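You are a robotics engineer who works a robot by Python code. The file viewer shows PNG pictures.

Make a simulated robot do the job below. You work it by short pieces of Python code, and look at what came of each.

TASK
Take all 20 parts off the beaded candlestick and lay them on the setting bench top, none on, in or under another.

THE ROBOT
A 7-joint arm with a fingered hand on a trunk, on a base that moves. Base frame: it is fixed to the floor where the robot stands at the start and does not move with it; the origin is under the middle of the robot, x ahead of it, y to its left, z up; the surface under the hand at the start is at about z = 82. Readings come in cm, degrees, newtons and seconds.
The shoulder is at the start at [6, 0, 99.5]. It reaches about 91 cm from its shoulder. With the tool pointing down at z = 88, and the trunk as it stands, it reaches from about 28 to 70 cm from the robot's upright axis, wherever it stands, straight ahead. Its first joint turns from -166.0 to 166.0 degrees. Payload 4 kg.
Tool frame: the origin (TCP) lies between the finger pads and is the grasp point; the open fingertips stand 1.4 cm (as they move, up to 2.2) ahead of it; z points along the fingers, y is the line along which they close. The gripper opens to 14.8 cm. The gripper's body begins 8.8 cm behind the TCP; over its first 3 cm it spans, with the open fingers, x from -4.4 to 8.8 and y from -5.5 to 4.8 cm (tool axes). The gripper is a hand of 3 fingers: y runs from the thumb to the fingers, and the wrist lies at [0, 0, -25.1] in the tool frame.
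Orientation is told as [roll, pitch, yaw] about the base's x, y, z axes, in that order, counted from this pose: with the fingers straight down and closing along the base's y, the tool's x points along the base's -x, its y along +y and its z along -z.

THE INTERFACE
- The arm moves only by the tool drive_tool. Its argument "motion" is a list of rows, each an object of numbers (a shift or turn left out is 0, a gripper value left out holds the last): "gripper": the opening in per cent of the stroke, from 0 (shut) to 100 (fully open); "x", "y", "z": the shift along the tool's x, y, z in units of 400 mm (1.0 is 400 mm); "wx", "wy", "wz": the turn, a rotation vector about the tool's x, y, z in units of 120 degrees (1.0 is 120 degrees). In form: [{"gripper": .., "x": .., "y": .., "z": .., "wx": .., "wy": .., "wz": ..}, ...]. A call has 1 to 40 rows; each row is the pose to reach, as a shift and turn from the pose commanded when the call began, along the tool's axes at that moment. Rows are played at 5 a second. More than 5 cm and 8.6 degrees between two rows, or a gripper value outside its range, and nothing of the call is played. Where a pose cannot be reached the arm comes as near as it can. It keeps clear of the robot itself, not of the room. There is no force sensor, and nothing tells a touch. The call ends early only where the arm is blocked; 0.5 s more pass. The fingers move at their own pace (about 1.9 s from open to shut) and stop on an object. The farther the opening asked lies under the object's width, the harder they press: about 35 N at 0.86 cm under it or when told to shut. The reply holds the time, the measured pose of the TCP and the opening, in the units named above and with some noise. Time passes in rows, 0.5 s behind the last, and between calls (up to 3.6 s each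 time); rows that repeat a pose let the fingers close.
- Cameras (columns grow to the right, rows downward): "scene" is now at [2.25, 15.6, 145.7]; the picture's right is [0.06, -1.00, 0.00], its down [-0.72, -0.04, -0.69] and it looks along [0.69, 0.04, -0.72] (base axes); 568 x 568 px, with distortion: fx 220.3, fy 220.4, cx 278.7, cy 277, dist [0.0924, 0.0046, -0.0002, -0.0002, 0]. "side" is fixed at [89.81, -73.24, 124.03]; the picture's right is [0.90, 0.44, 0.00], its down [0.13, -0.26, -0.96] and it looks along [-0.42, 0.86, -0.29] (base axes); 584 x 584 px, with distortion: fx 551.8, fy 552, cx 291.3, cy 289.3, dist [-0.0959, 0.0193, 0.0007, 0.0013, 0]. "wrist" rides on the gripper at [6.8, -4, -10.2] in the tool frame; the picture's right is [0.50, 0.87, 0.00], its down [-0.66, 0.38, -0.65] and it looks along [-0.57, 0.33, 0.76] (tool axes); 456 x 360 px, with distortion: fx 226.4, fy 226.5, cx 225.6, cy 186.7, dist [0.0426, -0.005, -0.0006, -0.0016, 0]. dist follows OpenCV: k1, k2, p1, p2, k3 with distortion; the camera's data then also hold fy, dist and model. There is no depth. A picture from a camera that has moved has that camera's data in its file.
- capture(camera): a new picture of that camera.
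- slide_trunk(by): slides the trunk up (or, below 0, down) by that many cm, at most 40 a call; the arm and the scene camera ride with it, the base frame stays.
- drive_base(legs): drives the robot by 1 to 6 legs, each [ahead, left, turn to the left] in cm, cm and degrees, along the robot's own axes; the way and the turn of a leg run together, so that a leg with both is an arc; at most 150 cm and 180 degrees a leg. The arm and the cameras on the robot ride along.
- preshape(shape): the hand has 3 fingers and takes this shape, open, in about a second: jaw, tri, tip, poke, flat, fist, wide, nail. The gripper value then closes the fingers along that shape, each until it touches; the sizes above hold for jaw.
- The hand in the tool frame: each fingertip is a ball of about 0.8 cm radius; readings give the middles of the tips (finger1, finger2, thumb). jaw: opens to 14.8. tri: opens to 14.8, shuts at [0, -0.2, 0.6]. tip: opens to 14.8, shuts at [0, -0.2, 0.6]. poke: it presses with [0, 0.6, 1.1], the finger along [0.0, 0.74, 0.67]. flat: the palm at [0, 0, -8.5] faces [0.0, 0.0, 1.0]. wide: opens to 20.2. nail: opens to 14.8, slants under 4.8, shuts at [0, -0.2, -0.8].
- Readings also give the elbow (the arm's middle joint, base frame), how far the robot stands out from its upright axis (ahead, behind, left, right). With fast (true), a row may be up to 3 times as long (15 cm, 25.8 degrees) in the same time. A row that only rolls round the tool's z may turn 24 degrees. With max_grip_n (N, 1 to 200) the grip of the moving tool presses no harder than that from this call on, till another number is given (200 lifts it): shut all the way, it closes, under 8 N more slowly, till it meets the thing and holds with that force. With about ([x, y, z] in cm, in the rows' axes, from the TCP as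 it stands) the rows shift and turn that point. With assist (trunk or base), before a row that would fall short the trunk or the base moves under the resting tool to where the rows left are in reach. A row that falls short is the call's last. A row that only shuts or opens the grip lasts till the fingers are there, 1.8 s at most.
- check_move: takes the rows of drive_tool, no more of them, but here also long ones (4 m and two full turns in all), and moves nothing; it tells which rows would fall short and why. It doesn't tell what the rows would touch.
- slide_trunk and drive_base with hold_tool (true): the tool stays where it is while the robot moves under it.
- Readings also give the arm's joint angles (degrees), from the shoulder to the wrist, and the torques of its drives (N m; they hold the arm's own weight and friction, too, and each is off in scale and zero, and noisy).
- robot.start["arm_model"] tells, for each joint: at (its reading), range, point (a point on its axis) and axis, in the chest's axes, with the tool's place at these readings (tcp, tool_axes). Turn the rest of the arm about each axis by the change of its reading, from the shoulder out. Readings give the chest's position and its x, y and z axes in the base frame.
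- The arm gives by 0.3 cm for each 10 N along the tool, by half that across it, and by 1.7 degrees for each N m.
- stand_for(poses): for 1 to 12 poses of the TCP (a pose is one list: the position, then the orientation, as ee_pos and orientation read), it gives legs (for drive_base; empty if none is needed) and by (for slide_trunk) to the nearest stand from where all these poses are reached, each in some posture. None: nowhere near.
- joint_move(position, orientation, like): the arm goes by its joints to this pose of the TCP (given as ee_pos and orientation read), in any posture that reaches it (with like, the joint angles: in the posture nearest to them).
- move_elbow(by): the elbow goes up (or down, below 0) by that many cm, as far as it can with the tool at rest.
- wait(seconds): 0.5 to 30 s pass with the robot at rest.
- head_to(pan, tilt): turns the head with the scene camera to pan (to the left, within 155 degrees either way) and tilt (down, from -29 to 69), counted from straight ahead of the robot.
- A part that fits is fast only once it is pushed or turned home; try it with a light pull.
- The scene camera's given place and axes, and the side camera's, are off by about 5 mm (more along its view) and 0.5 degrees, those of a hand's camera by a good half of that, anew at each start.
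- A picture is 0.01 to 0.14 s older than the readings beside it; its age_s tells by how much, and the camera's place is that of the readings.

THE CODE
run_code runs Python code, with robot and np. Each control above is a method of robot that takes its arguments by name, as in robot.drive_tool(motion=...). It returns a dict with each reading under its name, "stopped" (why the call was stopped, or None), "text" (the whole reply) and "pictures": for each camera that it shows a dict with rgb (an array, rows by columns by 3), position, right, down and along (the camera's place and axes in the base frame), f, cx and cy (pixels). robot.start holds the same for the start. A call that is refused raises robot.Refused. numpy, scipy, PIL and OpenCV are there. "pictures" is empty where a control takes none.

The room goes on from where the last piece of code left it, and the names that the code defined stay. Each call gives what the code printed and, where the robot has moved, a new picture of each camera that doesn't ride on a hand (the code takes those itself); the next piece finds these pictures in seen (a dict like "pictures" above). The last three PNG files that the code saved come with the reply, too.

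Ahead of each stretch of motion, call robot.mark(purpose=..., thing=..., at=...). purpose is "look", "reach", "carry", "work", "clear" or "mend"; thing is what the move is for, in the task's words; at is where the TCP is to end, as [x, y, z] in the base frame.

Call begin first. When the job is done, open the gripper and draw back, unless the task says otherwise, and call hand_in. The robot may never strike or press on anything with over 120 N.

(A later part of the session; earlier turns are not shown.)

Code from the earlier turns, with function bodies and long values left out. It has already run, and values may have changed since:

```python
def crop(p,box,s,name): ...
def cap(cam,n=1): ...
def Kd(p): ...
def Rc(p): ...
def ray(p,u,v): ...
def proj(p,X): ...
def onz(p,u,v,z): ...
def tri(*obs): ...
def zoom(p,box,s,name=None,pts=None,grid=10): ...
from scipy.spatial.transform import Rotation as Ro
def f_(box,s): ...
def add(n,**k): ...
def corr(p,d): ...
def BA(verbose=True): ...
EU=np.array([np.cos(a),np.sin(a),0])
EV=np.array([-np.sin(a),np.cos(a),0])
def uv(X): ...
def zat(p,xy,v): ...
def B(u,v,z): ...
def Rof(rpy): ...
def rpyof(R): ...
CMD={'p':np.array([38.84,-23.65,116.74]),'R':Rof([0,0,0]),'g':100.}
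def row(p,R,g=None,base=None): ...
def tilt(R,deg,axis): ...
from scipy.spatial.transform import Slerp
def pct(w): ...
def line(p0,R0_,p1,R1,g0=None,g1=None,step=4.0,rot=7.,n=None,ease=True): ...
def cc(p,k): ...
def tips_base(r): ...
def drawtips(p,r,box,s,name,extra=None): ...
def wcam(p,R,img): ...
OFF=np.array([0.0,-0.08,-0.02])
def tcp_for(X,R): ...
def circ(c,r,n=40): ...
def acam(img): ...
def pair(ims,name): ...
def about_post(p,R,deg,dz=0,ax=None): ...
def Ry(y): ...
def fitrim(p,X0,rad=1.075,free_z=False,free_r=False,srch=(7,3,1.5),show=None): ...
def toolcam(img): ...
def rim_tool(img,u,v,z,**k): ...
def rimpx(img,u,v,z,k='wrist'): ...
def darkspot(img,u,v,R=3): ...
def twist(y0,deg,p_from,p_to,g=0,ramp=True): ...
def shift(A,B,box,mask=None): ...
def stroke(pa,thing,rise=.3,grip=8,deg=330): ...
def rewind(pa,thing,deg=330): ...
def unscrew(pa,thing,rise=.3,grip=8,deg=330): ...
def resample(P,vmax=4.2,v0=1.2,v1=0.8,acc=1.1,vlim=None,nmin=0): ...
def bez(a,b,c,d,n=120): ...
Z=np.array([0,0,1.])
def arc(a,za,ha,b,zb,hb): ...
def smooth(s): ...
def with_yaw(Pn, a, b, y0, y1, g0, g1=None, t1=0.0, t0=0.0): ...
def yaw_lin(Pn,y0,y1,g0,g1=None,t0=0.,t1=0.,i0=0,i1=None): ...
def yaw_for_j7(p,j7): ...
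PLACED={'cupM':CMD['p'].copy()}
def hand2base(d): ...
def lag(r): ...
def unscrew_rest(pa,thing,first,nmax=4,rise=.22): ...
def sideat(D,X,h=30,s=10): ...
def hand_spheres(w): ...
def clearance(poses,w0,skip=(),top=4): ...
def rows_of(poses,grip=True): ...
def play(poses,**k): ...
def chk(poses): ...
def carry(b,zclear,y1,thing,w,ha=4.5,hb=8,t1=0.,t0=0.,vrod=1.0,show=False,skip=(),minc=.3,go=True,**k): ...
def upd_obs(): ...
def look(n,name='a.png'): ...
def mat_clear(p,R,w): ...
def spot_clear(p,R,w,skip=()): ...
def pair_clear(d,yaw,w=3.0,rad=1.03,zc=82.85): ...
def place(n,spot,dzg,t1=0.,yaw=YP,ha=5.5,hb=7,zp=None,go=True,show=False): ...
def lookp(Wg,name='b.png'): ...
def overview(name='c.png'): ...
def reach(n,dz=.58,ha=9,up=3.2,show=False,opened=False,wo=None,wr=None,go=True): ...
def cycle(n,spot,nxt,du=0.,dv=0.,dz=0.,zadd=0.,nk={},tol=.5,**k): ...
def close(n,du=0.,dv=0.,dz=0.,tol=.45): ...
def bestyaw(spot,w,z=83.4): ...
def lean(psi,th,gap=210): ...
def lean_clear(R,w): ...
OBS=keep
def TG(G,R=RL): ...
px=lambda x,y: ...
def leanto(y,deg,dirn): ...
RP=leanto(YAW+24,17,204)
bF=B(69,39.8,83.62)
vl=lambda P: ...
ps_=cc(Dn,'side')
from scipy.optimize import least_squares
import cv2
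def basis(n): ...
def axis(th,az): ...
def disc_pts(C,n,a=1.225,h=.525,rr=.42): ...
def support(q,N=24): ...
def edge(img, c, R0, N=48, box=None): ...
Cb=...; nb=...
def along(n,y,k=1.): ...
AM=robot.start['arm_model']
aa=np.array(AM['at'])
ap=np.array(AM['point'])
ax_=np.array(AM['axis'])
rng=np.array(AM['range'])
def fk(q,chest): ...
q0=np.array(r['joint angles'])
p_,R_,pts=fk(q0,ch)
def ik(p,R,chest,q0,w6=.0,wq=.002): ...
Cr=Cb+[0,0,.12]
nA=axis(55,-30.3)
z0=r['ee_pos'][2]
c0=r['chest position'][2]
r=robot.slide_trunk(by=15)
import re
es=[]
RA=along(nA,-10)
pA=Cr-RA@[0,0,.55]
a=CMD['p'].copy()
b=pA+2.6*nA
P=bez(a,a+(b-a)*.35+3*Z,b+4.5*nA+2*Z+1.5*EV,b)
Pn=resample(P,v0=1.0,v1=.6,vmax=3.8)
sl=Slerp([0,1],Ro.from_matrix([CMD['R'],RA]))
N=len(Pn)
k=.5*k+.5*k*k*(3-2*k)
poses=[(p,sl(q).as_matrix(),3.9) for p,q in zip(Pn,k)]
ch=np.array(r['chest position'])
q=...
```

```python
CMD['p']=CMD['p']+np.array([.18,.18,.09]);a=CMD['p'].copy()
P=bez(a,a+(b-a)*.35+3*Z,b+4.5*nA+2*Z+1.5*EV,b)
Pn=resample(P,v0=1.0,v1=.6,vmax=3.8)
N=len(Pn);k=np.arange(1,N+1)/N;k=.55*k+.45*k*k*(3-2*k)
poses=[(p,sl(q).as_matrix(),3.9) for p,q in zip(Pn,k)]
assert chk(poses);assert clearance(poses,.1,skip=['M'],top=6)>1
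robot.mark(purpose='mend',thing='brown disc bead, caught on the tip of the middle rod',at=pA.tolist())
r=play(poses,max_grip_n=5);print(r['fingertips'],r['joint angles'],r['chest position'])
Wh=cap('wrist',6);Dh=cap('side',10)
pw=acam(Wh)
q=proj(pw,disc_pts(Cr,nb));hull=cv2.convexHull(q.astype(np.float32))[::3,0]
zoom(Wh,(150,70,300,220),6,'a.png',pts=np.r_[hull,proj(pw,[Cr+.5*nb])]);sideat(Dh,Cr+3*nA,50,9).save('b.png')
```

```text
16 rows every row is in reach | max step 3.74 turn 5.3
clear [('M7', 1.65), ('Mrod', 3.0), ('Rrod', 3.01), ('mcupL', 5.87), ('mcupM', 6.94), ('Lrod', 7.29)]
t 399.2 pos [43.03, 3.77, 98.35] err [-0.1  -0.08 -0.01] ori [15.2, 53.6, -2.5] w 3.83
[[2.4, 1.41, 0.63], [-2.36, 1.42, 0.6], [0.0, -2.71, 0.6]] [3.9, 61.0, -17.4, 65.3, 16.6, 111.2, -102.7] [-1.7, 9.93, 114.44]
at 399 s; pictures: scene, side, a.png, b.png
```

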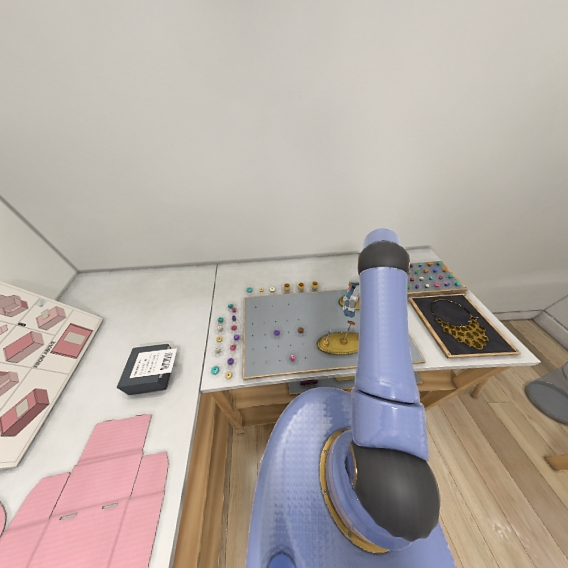

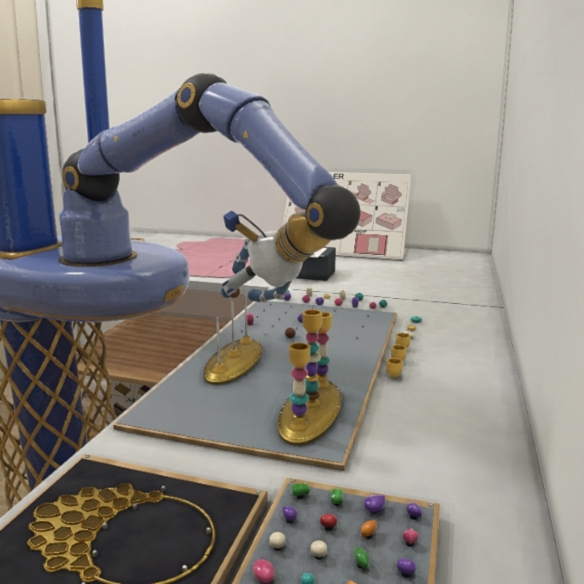

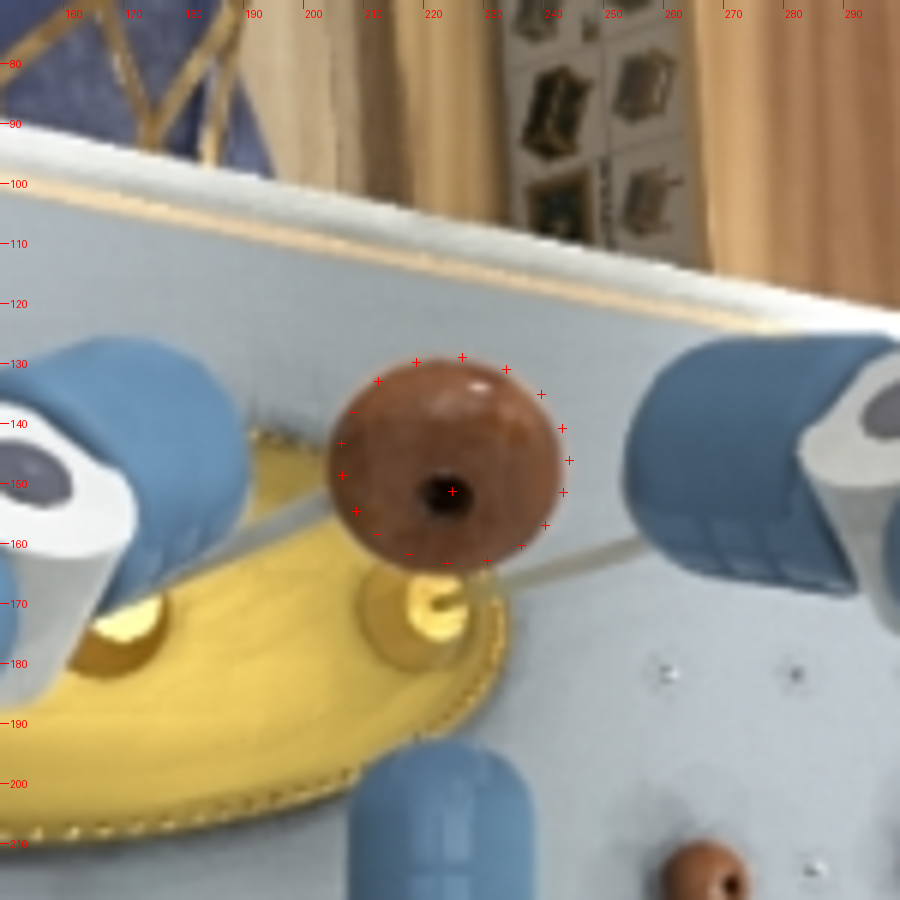

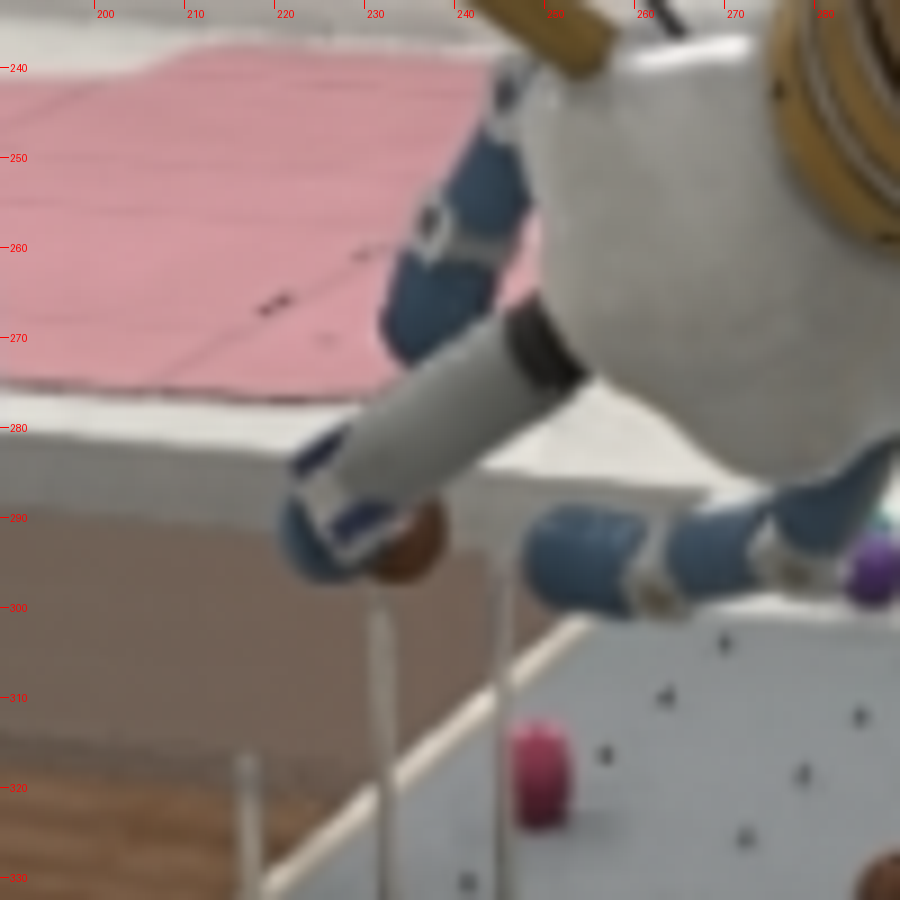

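```python
Ph=(CMD['p'].copy(),np.array(r['ee_pos']))
corr_=-.08*np.array(pw['right'])+.05*np.array(pw['down']);print(corr_)
pA2=pA+corr_
r=play([(pA2+s*nA,RA,None) for s in (2.0,1.2,.55,.15,0)],max_grip_n=5);print(r['fingertips'],r['joint angles'])
Wi=cap('wrist',6);Di=cap('side',12);Si=cap('scene',12)
pw2=acam(Wi);G=CMD['p']+OFF+RA@[0,0,.6]
q=proj(pw2,disc_pts(G,nb));hull=cv2.convexHull(q.astype(np.float32))[::3,0]
zoom(Wi,(160,110,290,240),7,'a.png',pts=np.r_[hull,proj(pw2,[G+.5*nb])])
tips=np.array(r['ee_pos'])+np.array(r['fingertips'])@Rof(r['orientation']).T
si=cc(Si,'scene');u,v=proj(si,Cr)[0].astype(int)
pair([zoom(Di,(205,260,265,320),12,pts=proj(ps_,tips-[0,0,.12])),zoom(Si,(u-18,v-18,u+18,v+18),20,pts=proj(si,tips))],'b.png')
```

```text
[ 0.06 -0.06 -0.05]
t 400.4 pos [41.08, 4.57, 96.78] err [-0.11  0.02 -0.04] ori [15.2, 53.5, -2.4] w 3.83
[[2.4, 1.41, 0.63], [-2.36, 1.42, 0.6], [0.0, -2.71, 0.6]] [2.9, 58.9, -17.1, 72.8, 16.3, 105.9, -103.4]
at 400 s; pictures: scene, side, a.png, b.png
```

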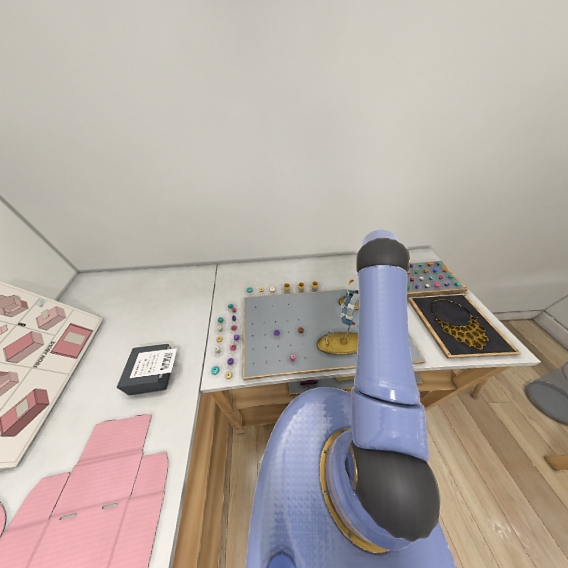

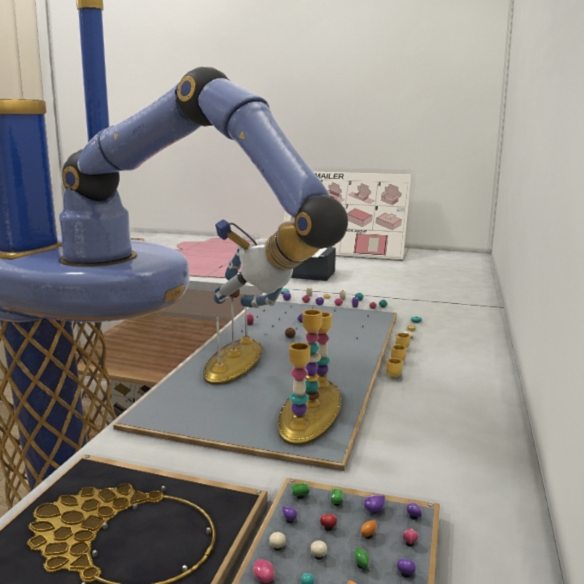

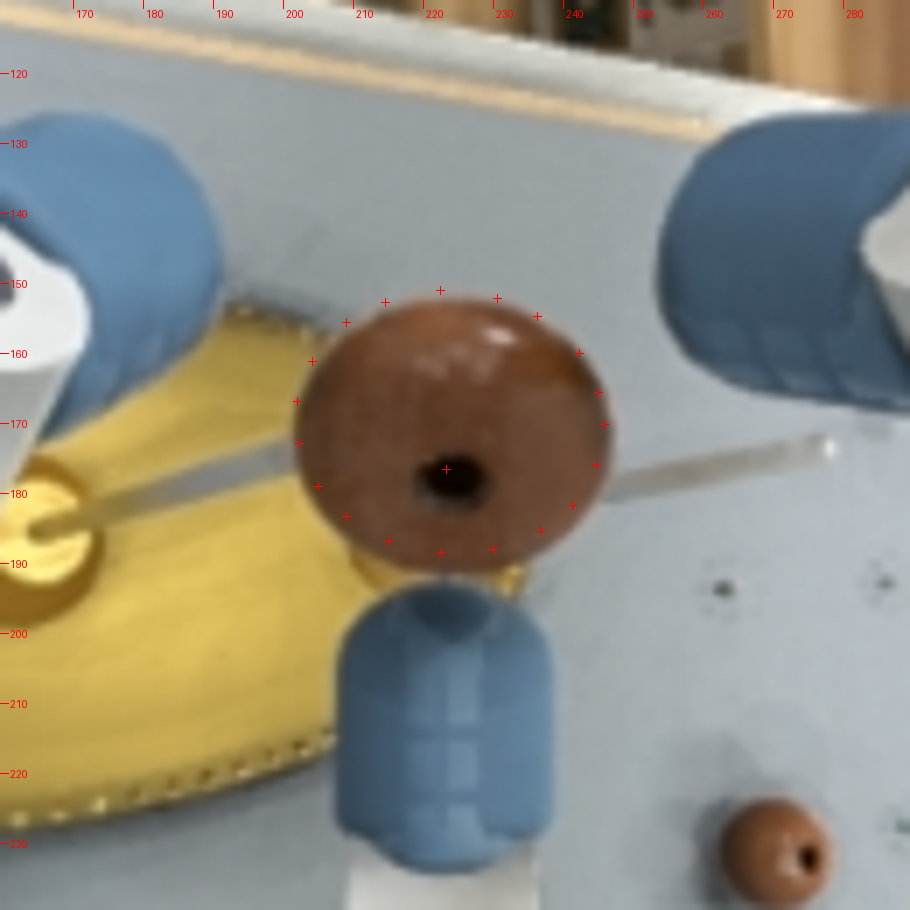

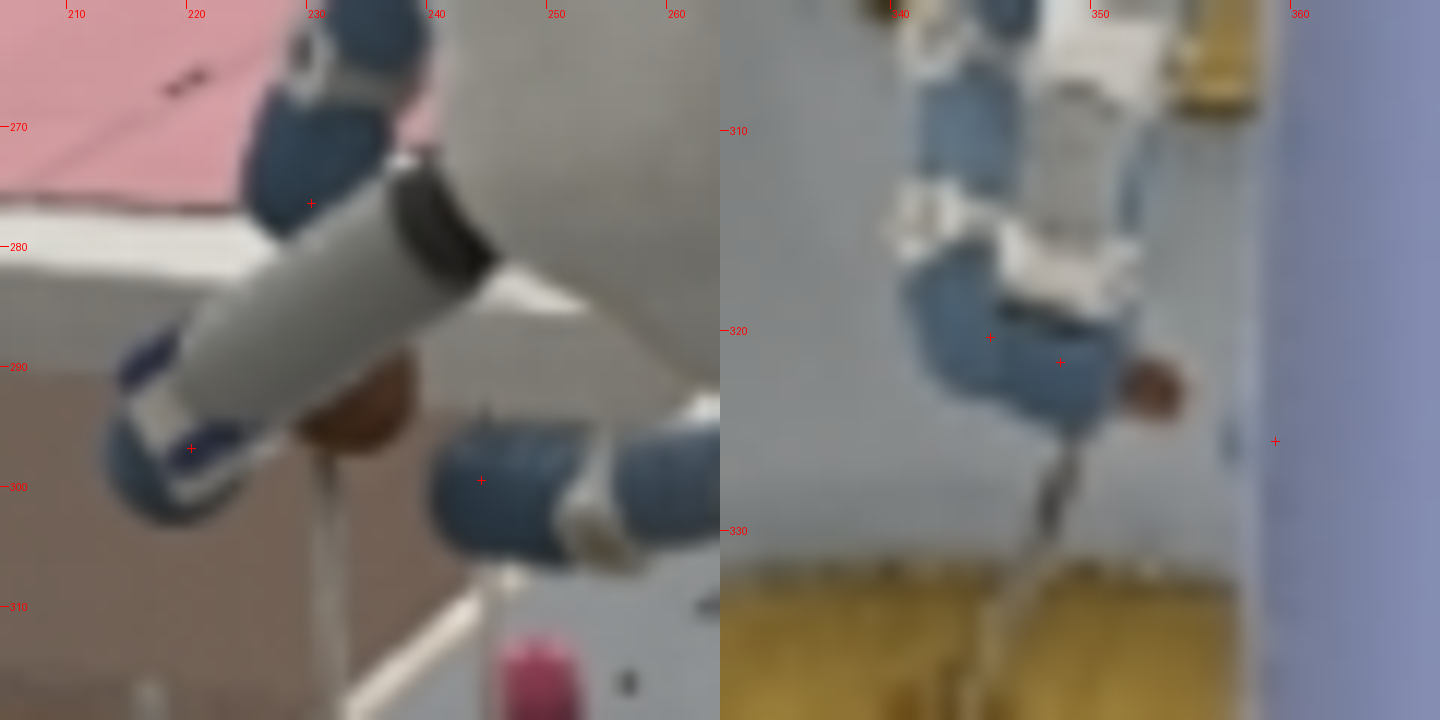

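```python
p0=CMD['p'].copy()
r=play([(p0,RA,3.0),(p0,RA,0),(p0,RA,0)],max_grip_n=6);print(r['fingertips'],r['joint torques'])
Wg=cap('wrist',4);Dn=cap('side',8)
pair([zoom(Wi,(176,120,276,220),6),zoom(Wg,(176,120,276,220),6)],'a.png')
pair([zoom(Di,(195,260,270,390),6),zoom(Dn,(195,260,270,390),6)],'b.png')
```

```text
t 402.1 pos [41.07, 4.57, 96.8] err [-0.12  0.02 -0.02] ori [15.1, 53.5, -2.4] w 2.19
[[1.63, 1.01, 0.57], [-1.67, 1.03, 0.48], [0.0, -1.71, 0.58]] [-0.71, -17.7, -2.38, -6.21, -0.08, 0.84, 0.12]
at 402 s; pictures: scene, side, a.png, b.png
```

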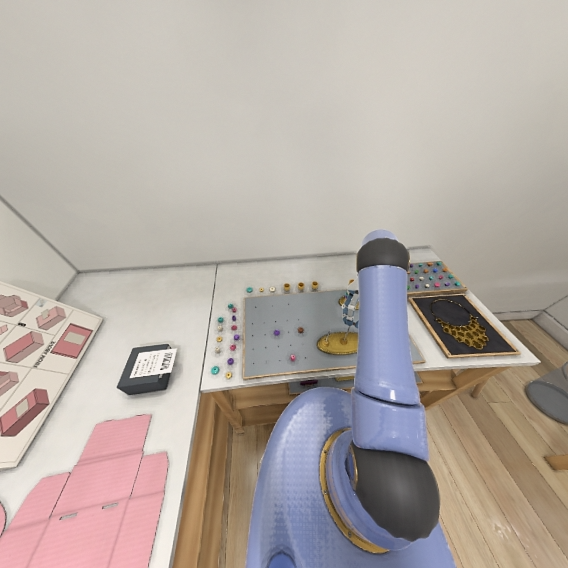

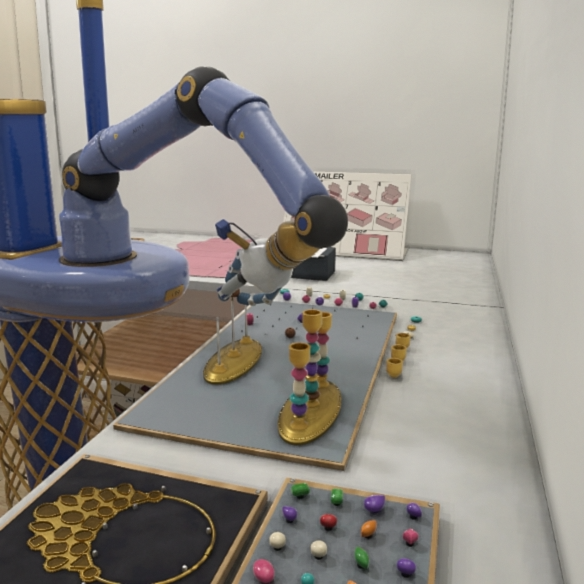

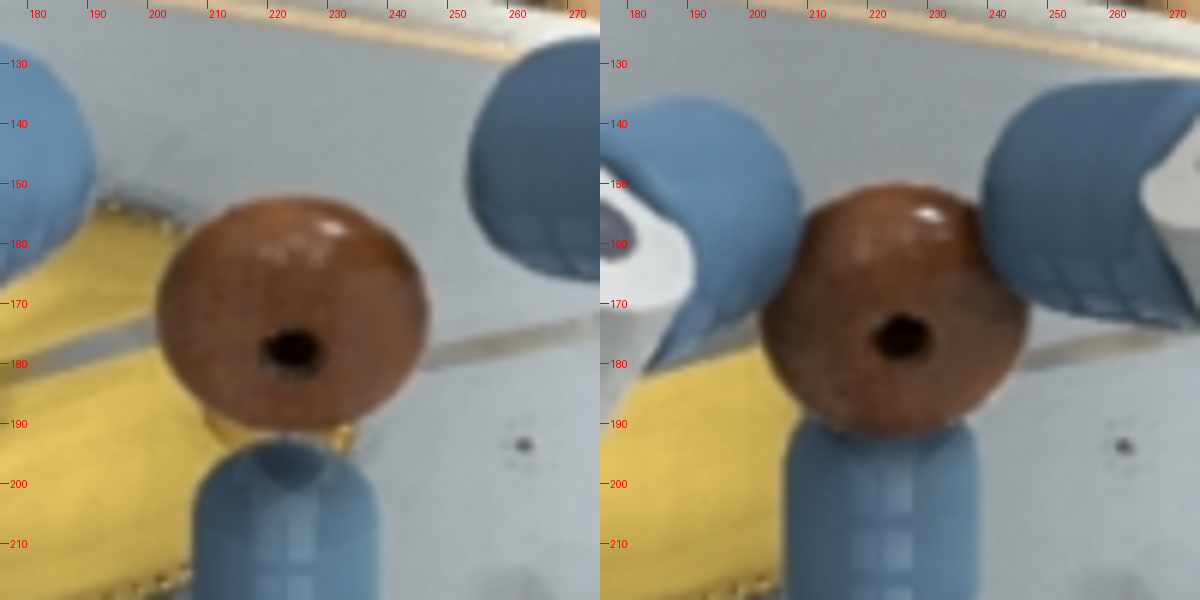

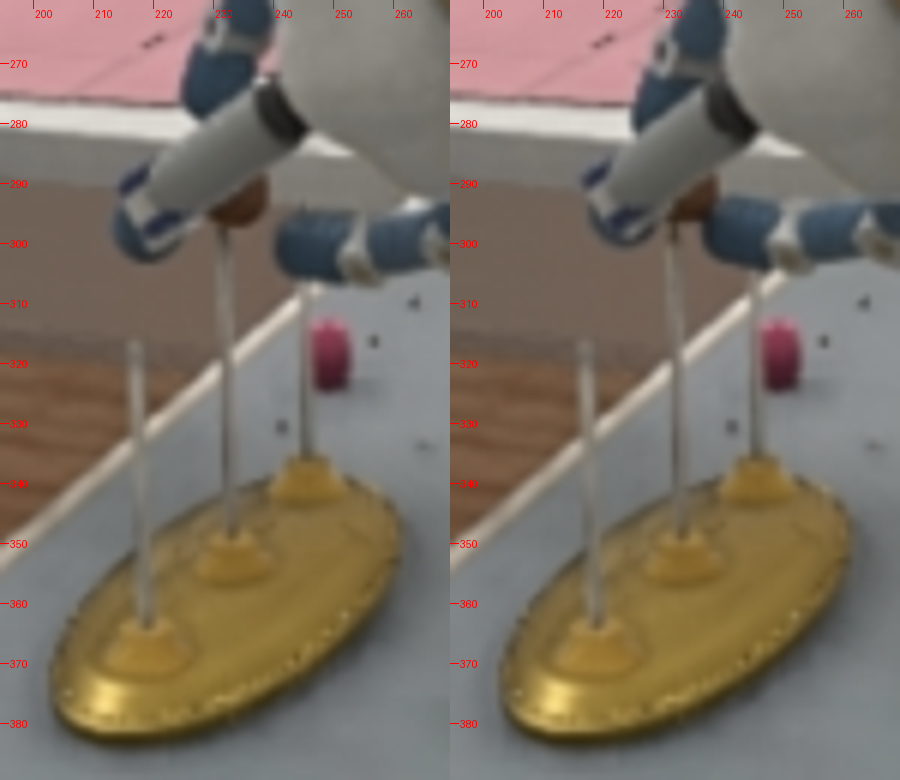

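```python
W2=cap('wrist',8)
tc=wcam(np.zeros(3),np.eye(3),W2)   # camera in the tool frame
def outline(img,c,R0,N=72,angs=None):
    g=img['rgb'].astype(np.float32);out=[]
    for f in (np.linspace(0,2*np.pi,N,endpoint=False) if angs is None else np.radians(angs)):
        s=np.arange(12,R0,.05);xs=(c[0]+s*np.cos(f)).astype(np.float32);ys=(c[1]+s*np.sin(f)).astype(np.float32)
        v=cv2.remap(g,xs[None],ys[None],cv2.INTER_CUBIC)[0];w=v.sum(1)
        gr=np.convolve(np.gradient(w),np.ones(15)/15,'same');gr[:15]=0;gr[-15:]=0;i=np.argmax(gr);out.append([xs[i],ys[i]])
    return np.array(out)
def holec(img,c):
    g=img['rgb'].astype(float).sum(2);y,x=np.mgrid[:g.shape[0],:g.shape[1]];m=(np.hypot(x-c[0],y-c[1])<7)*np.clip(95-g,0,40)
    return np.array([(m*x).sum(),(m*y).sum()])/m.sum()
def prof(a,h,e,r0=.3):
    t=np.radians(np.linspace(-90,90,25));return r0+(a-r0)*np.abs(np.cos(t))**e,h*np.sin(t)
def dpts(C,n,a,h,e):
    n=n/np.linalg.norm(n);e1=np.cross(n,[1,0,0]);e1/=np.linalg.norm(e1);e2=np.cross(n,e1);rr,zz=prof(a,h,e);f=np.linspace(0,2*np.pi,90,endpoint=False)
    return (C+zz[:,None,None]*n+rr[:,None,None]*(np.cos(f)[None,:,None]*e1+np.sin(f)[None,:,None]*e2)).reshape(-1,3)
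def sd(E,Q,N=120):
    f=np.linspace(0,2*np.pi,N,endpoint=False);D=np.array([np.cos(f),np.sin(f)]);return (E@D-(Q@D).max(0)).max(1)
Ei=outline(Wi,(224.3,171.8),27);hi=holec(Wi,(224,178))
Eg=outline(W2,(225,171),27,angs=np.r_[np.arange(-125,-55,5),np.arange(5,60,5),np.arange(125,180,5)]);hg=holec(W2,(226,175.5))
print(hi,hg,holec(Wg,(226,175.5)))
ni=RA.T@nb;print('axis in tool before',ni)
nt=lambda x:np.array([x[0],x[1],-np.sqrt(1-x[0]**2-x[1]**2)])
def r1(x): return np.r_[sd(Ei,proj(tc,dpts(x[:3],nt(x[3:5]),*x[5:8]))),3*(proj(tc,x[:3]+x[6]*nt(x[3:5]))[0]-hi),3*(x[2]-.44),10*(x[3:5]-ni[:2]),5*(x[6]-.53)]
f1=least_squares(r1,[0,0,.44,ni[0],ni[1],1.25,.53,.8],loss='soft_l1',f_scale=.3,x_scale=.1,diff_step=None);print(f1.x,np.abs(f1.fun).mean())
sh=f1.x[5:8]
def r2(x): return np.r_[sd(Eg,proj(tc,dpts(x[:3],nt(x[3:5]),*sh))),3*(proj(tc,x[:3]+sh[1]*nt(x[3:5]))[0]-hg)]
f2=least_squares(r2,f1.x[:5],loss='soft_l1',f_scale=.3,x_scale=.1);print(f2.x,np.abs(f2.fun).mean())
ng=nt(f2.x[3:5]);Cg=f2.x[:3];print('tilt in grip',np.degrees(np.arccos(-ng[2])),'world tilt',np.degrees(np.arccos((RA@ng)[2])),np.degrees(np.arctan2(*uv(RA@ng)[::-1])))
for t in r['fingertips']:
    d=np.array(t)-Cg;print('tip: axial',round(d@ng,2),'radial',round(np.linalg.norm(d-(d@ng)*ng),2))
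pair([zoom(Wi,(186,135,266,210),8,pts=Ei),zoom(W2,(186,135,266,210),8,pts=np.r_[Eg,[hg]])],'a.png')
```

```text
[224.45 177.73] [225.82 175.85] [225.81 175.86]
axis in tool before [-0.06 -0.02 -1.  ]
[-0.02  0.04  0.44  0.05 -0.01  1.26  0.44  0.75] 0.38633700195736154
[0.01 0.06 0.5  0.21 0.02] 0.3986807655615332
tilt in grip 12.044225191794672 world tilt 43.00602635755644 -31.765022096390048
tip: axial 0.29 radial 1.86
tip: axial -0.31 radial 1.92
tip: axial -0.12 radial 1.77
at 402 s; pictures: a.png
```

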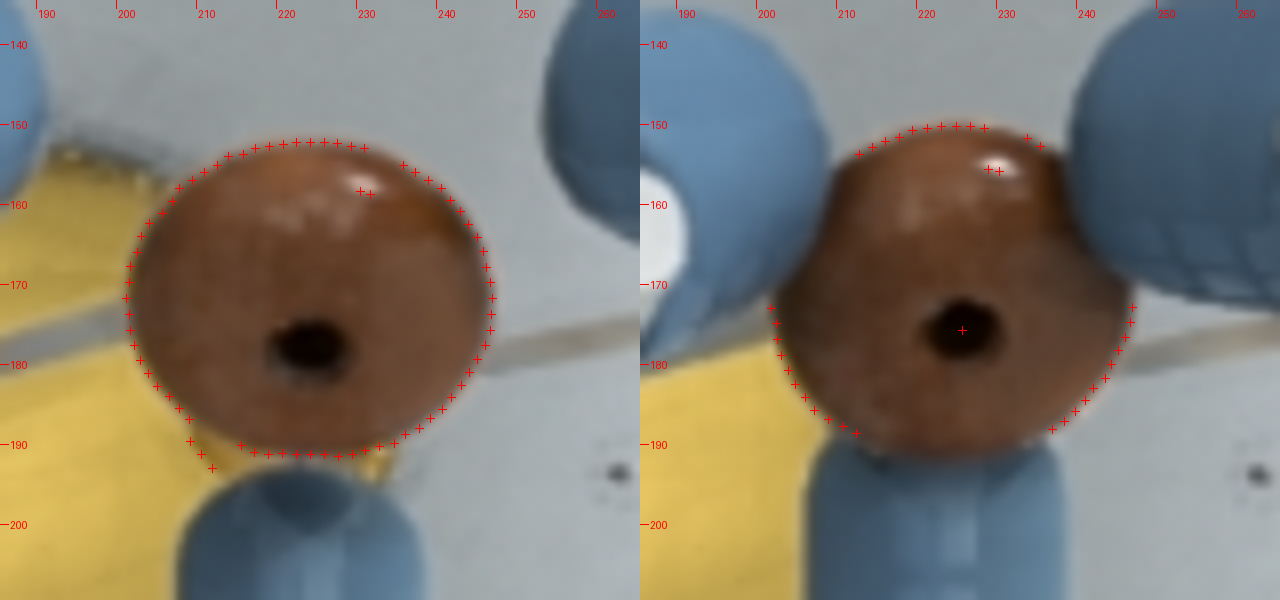

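```python
dO=axis(22,-31);p0=CMD['p'].copy()
ps=[(p0+s*dO,RA,0) for s in (.2,.5,.9,1.5,2.2,2.8)]
assert chk(ps)
robot.mark(purpose='carry',thing='brown disc bead',at=bF.tolist())
r=play(ps,max_grip_n=6);print(r['fingertips'],r['joint angles'])
W3=cap('wrist',6);Dn=cap('side',8)
pair([zoom(W2,(176,120,276,220),6),zoom(W3,(176,120,276,220),6)],'a.png');print(holec(W3,(226,175.5)))
pair([zoom(Di,(195,250,270,390),6),zoom(Dn,(195,250,270,390),6)],'b.png')
```

```text
6 rows every row is in reach | max step 0.7 turn 0.0
t 403.7 pos [42.09, 3.99, 99.58] err [-0.08 -0.17  0.16] ori [15.1, 53.5, -2.5] w 2.23
[[1.73, 1.05, 0.61], [-1.67, 1.03, 0.48], [0.0, -1.71, 0.58]] [3.5, 57.9, -16.9, 69.4, 15.8, 110.1, -102.6]
[225.4  176.52]
at 404 s; pictures: scene, side, a.png, b.png
```

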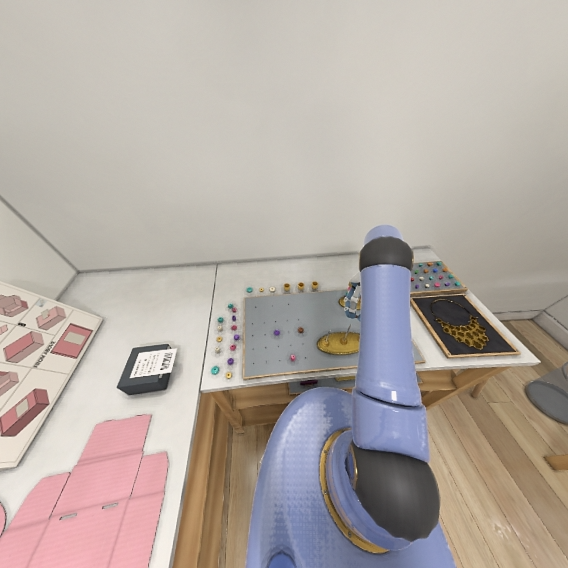

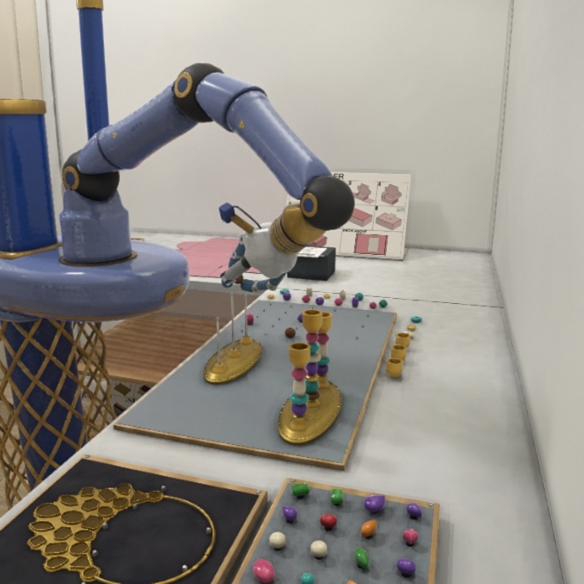

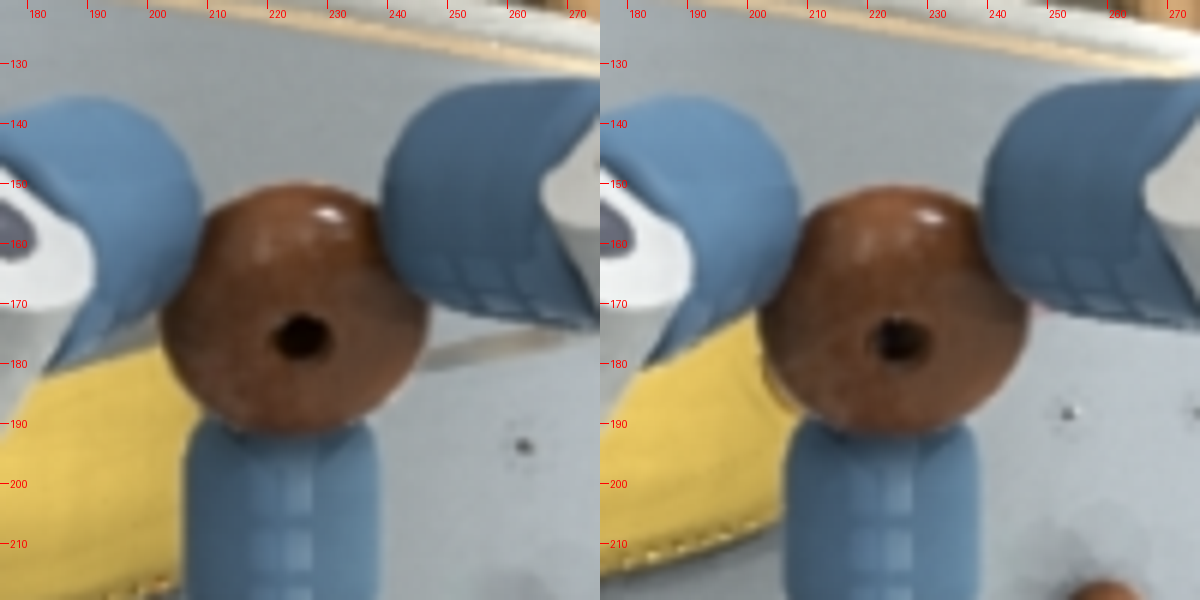

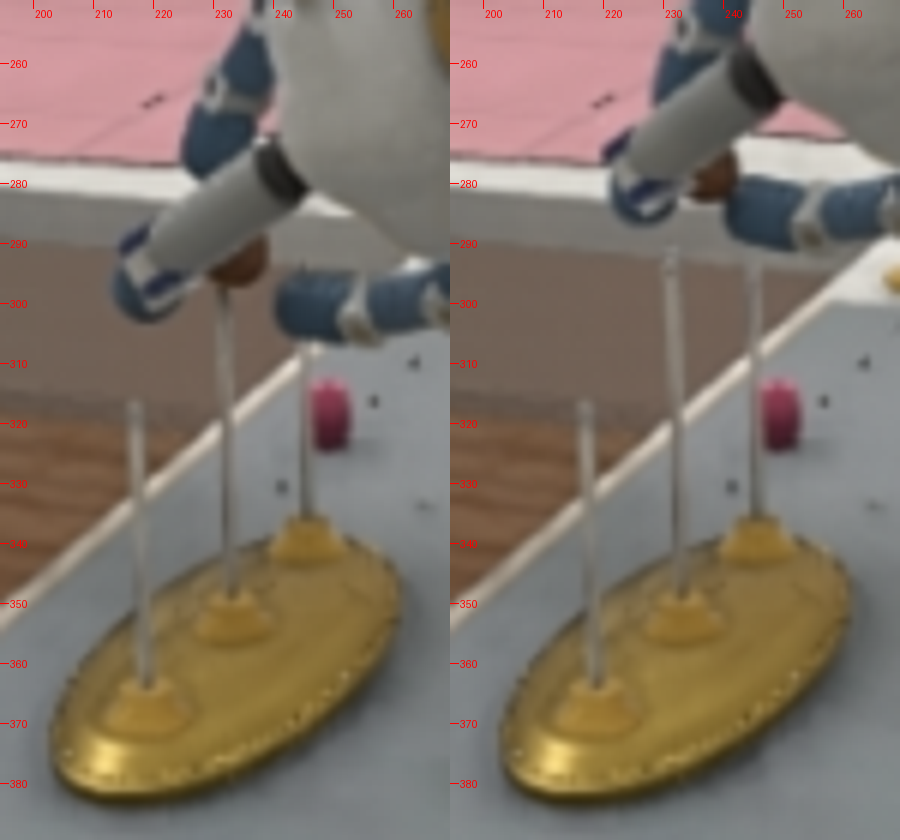

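```python
OBS.pop('M7');a=CMD['p'].copy();bF=B(68.9,39.7,83.72)
b=bF+.35*Z;b2=bF+2.5*Z
P=np.r_[bez(a,a+2*Z+3*EU+2.5*EV,b2+10*Z,b2),np.linspace(b2,b,20)[1:]]
Pn=np.r_[resample(P,v0=.8,v1=.55,vmax=3.8),[bF+.1*Z,bF]]
sl=Slerp([0,1],Ro.from_matrix([CMD['R'],RP]))
N=len(Pn)-4;k=np.clip(np.arange(1,len(Pn)+1)/N,0,1);k=.6*k+.4*k*k*(3-2*k)
poses=[(p,sl(q).as_matrix(),0) for p,q in zip(Pn,k)]
q=np.array(r['joint angles']);ch=np.array(r['chest position']);J=[]
for (p,R,g) in poses:
    q,e=ik(p,R,ch,q);J.append([*uv(p),p[2],q[3],q[5]])
print(np.array(J).round(1))
assert chk(poses);assert clearance(poses,2.3,skip=['M'],top=6)>.7
assert max(j[4] for j in J)<113.5
robot.mark(purpose='carry',thing='brown disc bead',at=bF.tolist())
r=play(poses,max_grip_n=6);print(r['fingertips'],r['joint torques'],r['joint angles'])
W4=cap('wrist',6);Dn=cap('side',8)
pair([zoom(W3,(176,120,276,220),4.5),zoom(W4,(150,95,300,245),3),sideat(Dn,CMD['p'],22,10)],'a.png');zoom(W4,(0,0,456,360),2,'b.png',grid=0)
```

```text
[[ 43.1  -1.9  99.7  70.2 108.2]
 [ 44.4  -0.1  99.8  71.2 105.4]
 [ 46.2   2.6  99.8  71.8 102.1]
 [ 48.2   5.6  99.5  72.2  98.2]
 [ 50.1   8.6  99.2  72.7  93.7]
 [ 52.   11.7  98.8  73.1  88.7]
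 [ 53.9  14.7  98.2  73.4  83.4]
 [ 55.8  17.8  97.7  73.4  77.9]
 [ 57.6  20.8  97.   73.   72.4]
 [ 59.4  23.8  96.2  72.   67. ]
 [ 61.2  26.9  95.3  70.4  62. ]
 [ 63.   29.8  94.3  67.9  57.5]
 [ 64.8  32.8  93.1  64.4  53.7]
 [ 66.5  35.6  91.6  59.6  50.8]
 [ 68.   38.1  89.6  53.8  48.6]
 [ 68.8  39.6  87.1  51.   45.2]
 [ 68.9  39.7  85.1  49.7  44. ]
 [ 68.9  39.7  84.1  49.2  43.3]
 [ 68.9  39.7  83.8  49.   43.2]
 [ 68.9  39.7  83.7  49.   43.1]]
20 rows every row is in reach | max step 3.62 turn 5.1
clear [('M2', 1.64), ('L3', 2.16), ('Mrod', 2.22), ('M1', 4.36), ('Rrod', 4.58), ('M5', 6.36)]
t 407.9 pos [61.34, 50.54, 83.73] err [-0.06  0.    0.01] ori [8.8, -14.7, 2.3] w 2.28
[[1.69, 0.75, 0.61], [-1.66, 0.88, 0.45], [-0.01, -1.76, 0.45]] [-1.03, -18.84, -2.23, -6.96, -0.19, 0.15, 0.12] [-42.2, 73.1, -16.1, 48.7, 20.1, 43.1, -66.7]
at 408 s; pictures: scene, side, a.png, b.png
```

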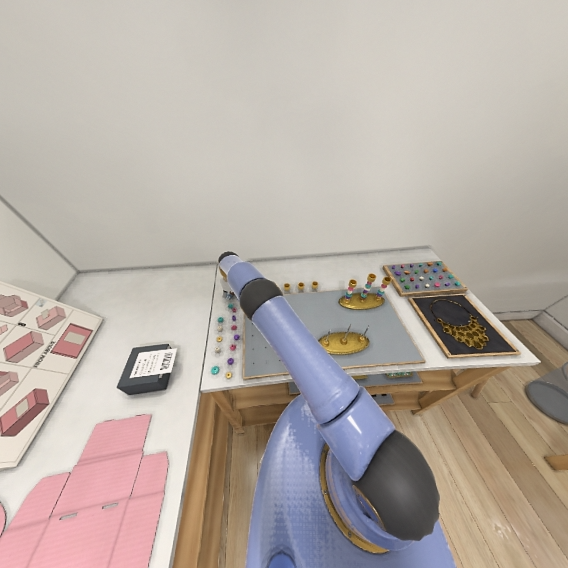

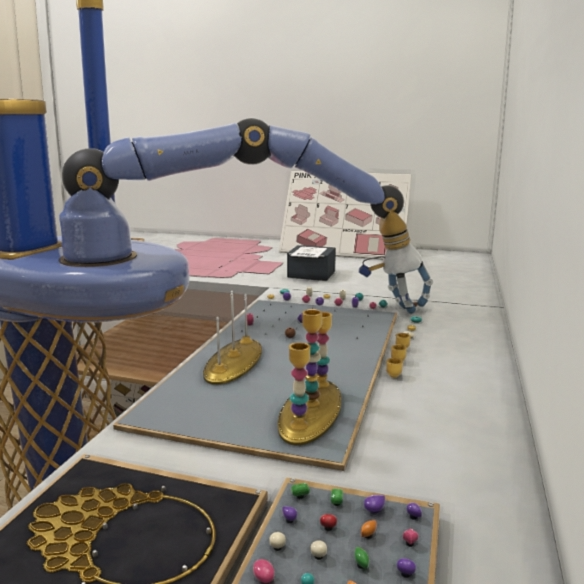

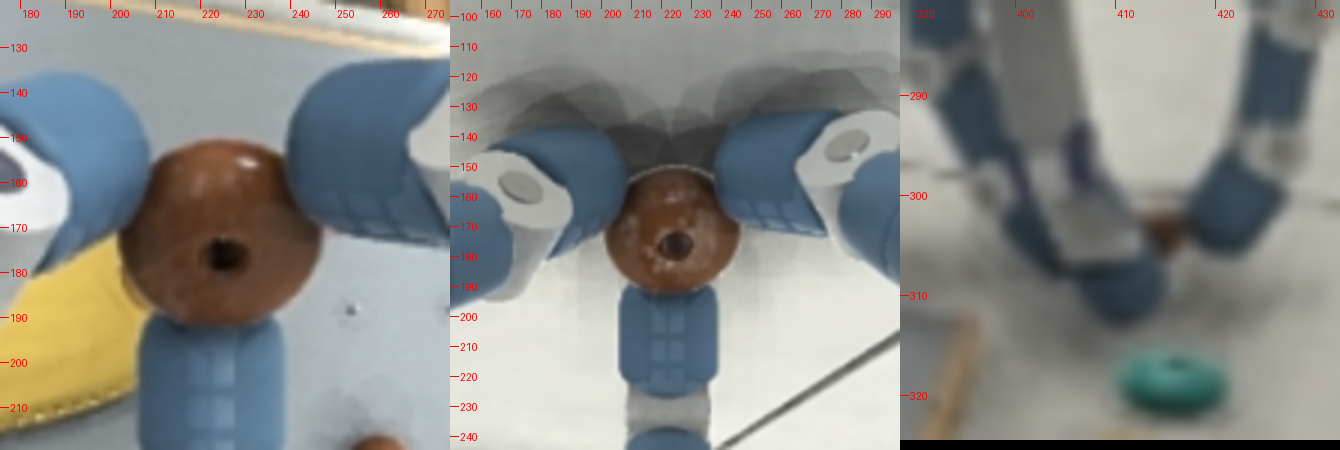

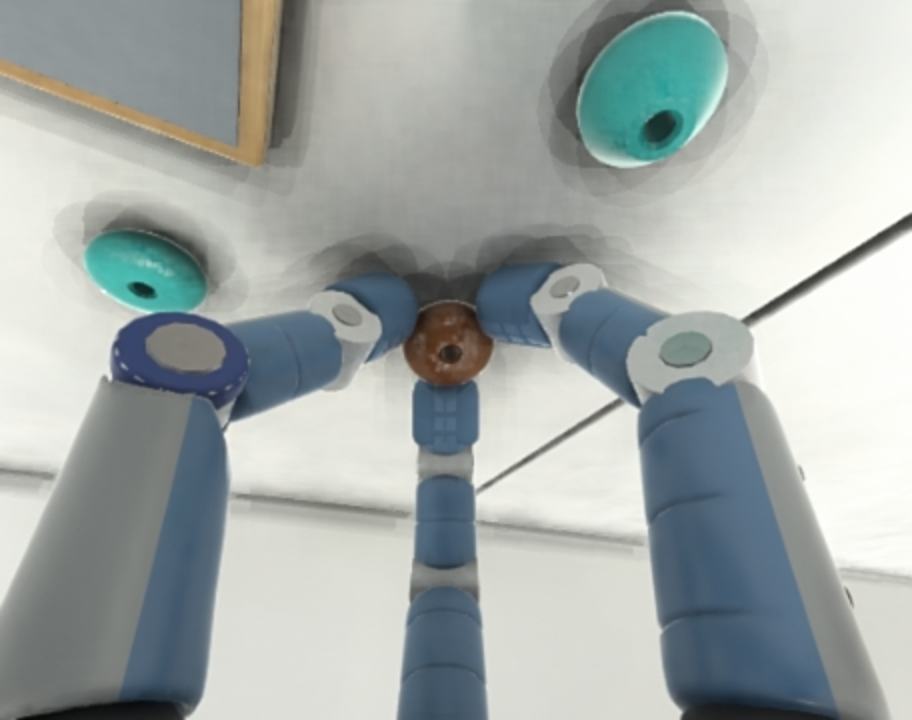

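```python
p0=CMD['p'].copy()
robot.mark(purpose='clear',thing='brown disc bead',at=(p0+3*Z).tolist())
r=play([(p0,RP,3.5)],max_grip_n=6);print(r['fingertips'])
W5=cap('wrist',1);W6=cap('wrist',4);Dn=cap('side',8)
pair([zoom(W5,(150,95,300,245),3),zoom(W6,(150,95,300,245),3),sideat(Dn,CMD['p'],22,10)],'a.png')
```

```text
t 409.4 pos [61.34, 50.49, 83.72] err [-0.06 -0.05  0.  ] ori [8.6, -14.6, 2.4] w 3.62
[[1.94, 1.1, 0.46], [-1.82, 1.09, 0.41], [0.0, -2.38, 0.45]]
at 409 s; pictures: scene, side, a.png
```

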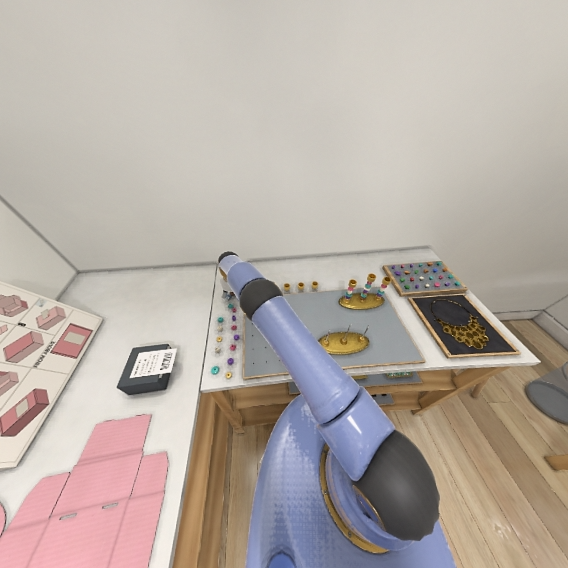

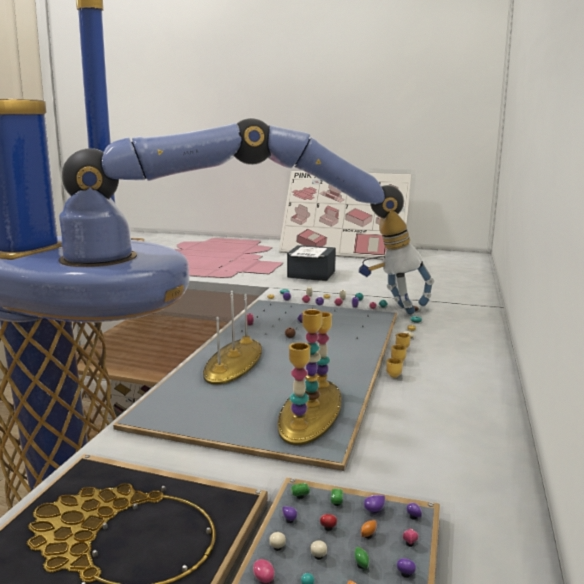

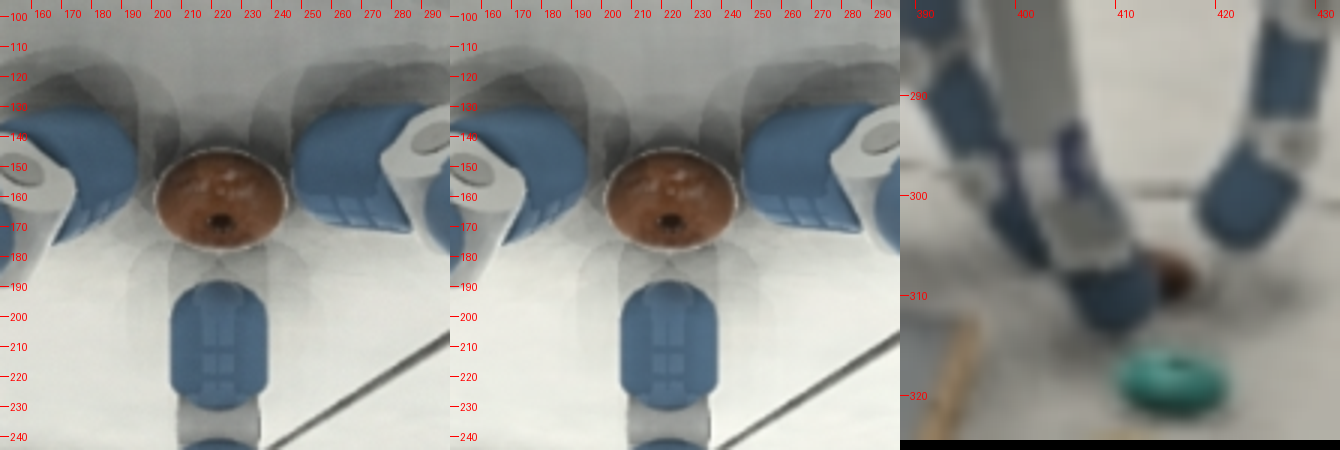

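```python
OBS['M7']=(bF[:2],82.45,82.45,.95);PLACED['M7']=bF.copy()
a=CMD['p'].copy();b=B(47,3,114);RE=Ry(15)
a2=a+3.2*Z
P=np.r_[np.linspace(a,a2,20)[:-1],bez(a2,a2+12*Z,b+8*(a-b)/np.linalg.norm(a-b)+2*Z,b)]
Pn=resample(P,v0=.45,v1=.9,vmax=4.2,vlim=lambda P:np.where(P[:,2]<a[2]+2.2,.75,9))
i0=int(np.sum(Pn[:,2]<a[2]+4));sl=Slerp([0,1],Ro.from_matrix([CMD['R'],RE]))
k=np.clip((np.arange(1,len(Pn)+1)-i0)/(len(Pn)-i0),0,1);k=k*k*(3-2*k)
poses=[(p,sl(q).as_matrix(),3.5 if p[2]<a[2]+9 else 14.8) for p,q in zip(Pn,k)]
print(np.array([[*uv(p),p[2],g] for p,_,g in poses]).round(1))
assert chk(poses);clearance(poses,3.5,skip=['M7'])
robot.mark(purpose='clear',thing='all parts laid on the bench top',at=b.tolist())
r=play(poses)
Sf=cap('scene',12);Df=cap('side',12);Wf=cap('wrist',6)
zoom(Sf,(195,265,395,390),6.5,'a.png',grid=0);zoom(Df,(190,275,440,400),5.5,'b.png',grid=0);zoom(Wf,(0,0,456,360),2.6,'c.png',grid=0)
```

```text
[[ 68.9  39.7  84.4   3.5]
 [ 68.9  39.7  85.1   3.5]
 [ 68.9  39.7  85.8   3.5]
 [ 68.9  39.7  86.9   3.5]
 [ 68.7  39.4  89.    3.5]
 [ 68.   38.2  91.7   3.5]
 [ 66.6  35.9  94.7  14.8]
 [ 65.1  33.3  97.2  14.8]
 [ 63.4  30.4  99.5  14.8]
 [ 61.6  27.5 101.5  14.8]
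 [ 59.8  24.4 103.4  14.8]
 [ 57.9  21.3 105.2  14.8]
 [ 56.1  18.2 106.9  14.8]
 [ 54.2  15.1 108.5  14.8]
 [ 52.3  11.9 110.   14.8]
 [ 50.4   8.7 111.5  14.8]
 [ 48.8   6.  112.7  14.8]
 [ 47.7   4.1 113.5  14.8]
 [ 47.    3.  114.   14.8]]
19 rows every row is in reach | max step 4.01 turn 2.0
clear [('M2', 1.5), ('L3', 1.73), ('M1', 4.3), ('M5', 6.06)]
t 413.7 pos [45.79, 10.6, 113.98] err [-0.07 -0.12 -0.02] ori [0.1, -0.2, 14.7] w 14.78
at 414 s; pictures: scene, side, a.png, b.png, c.png
```

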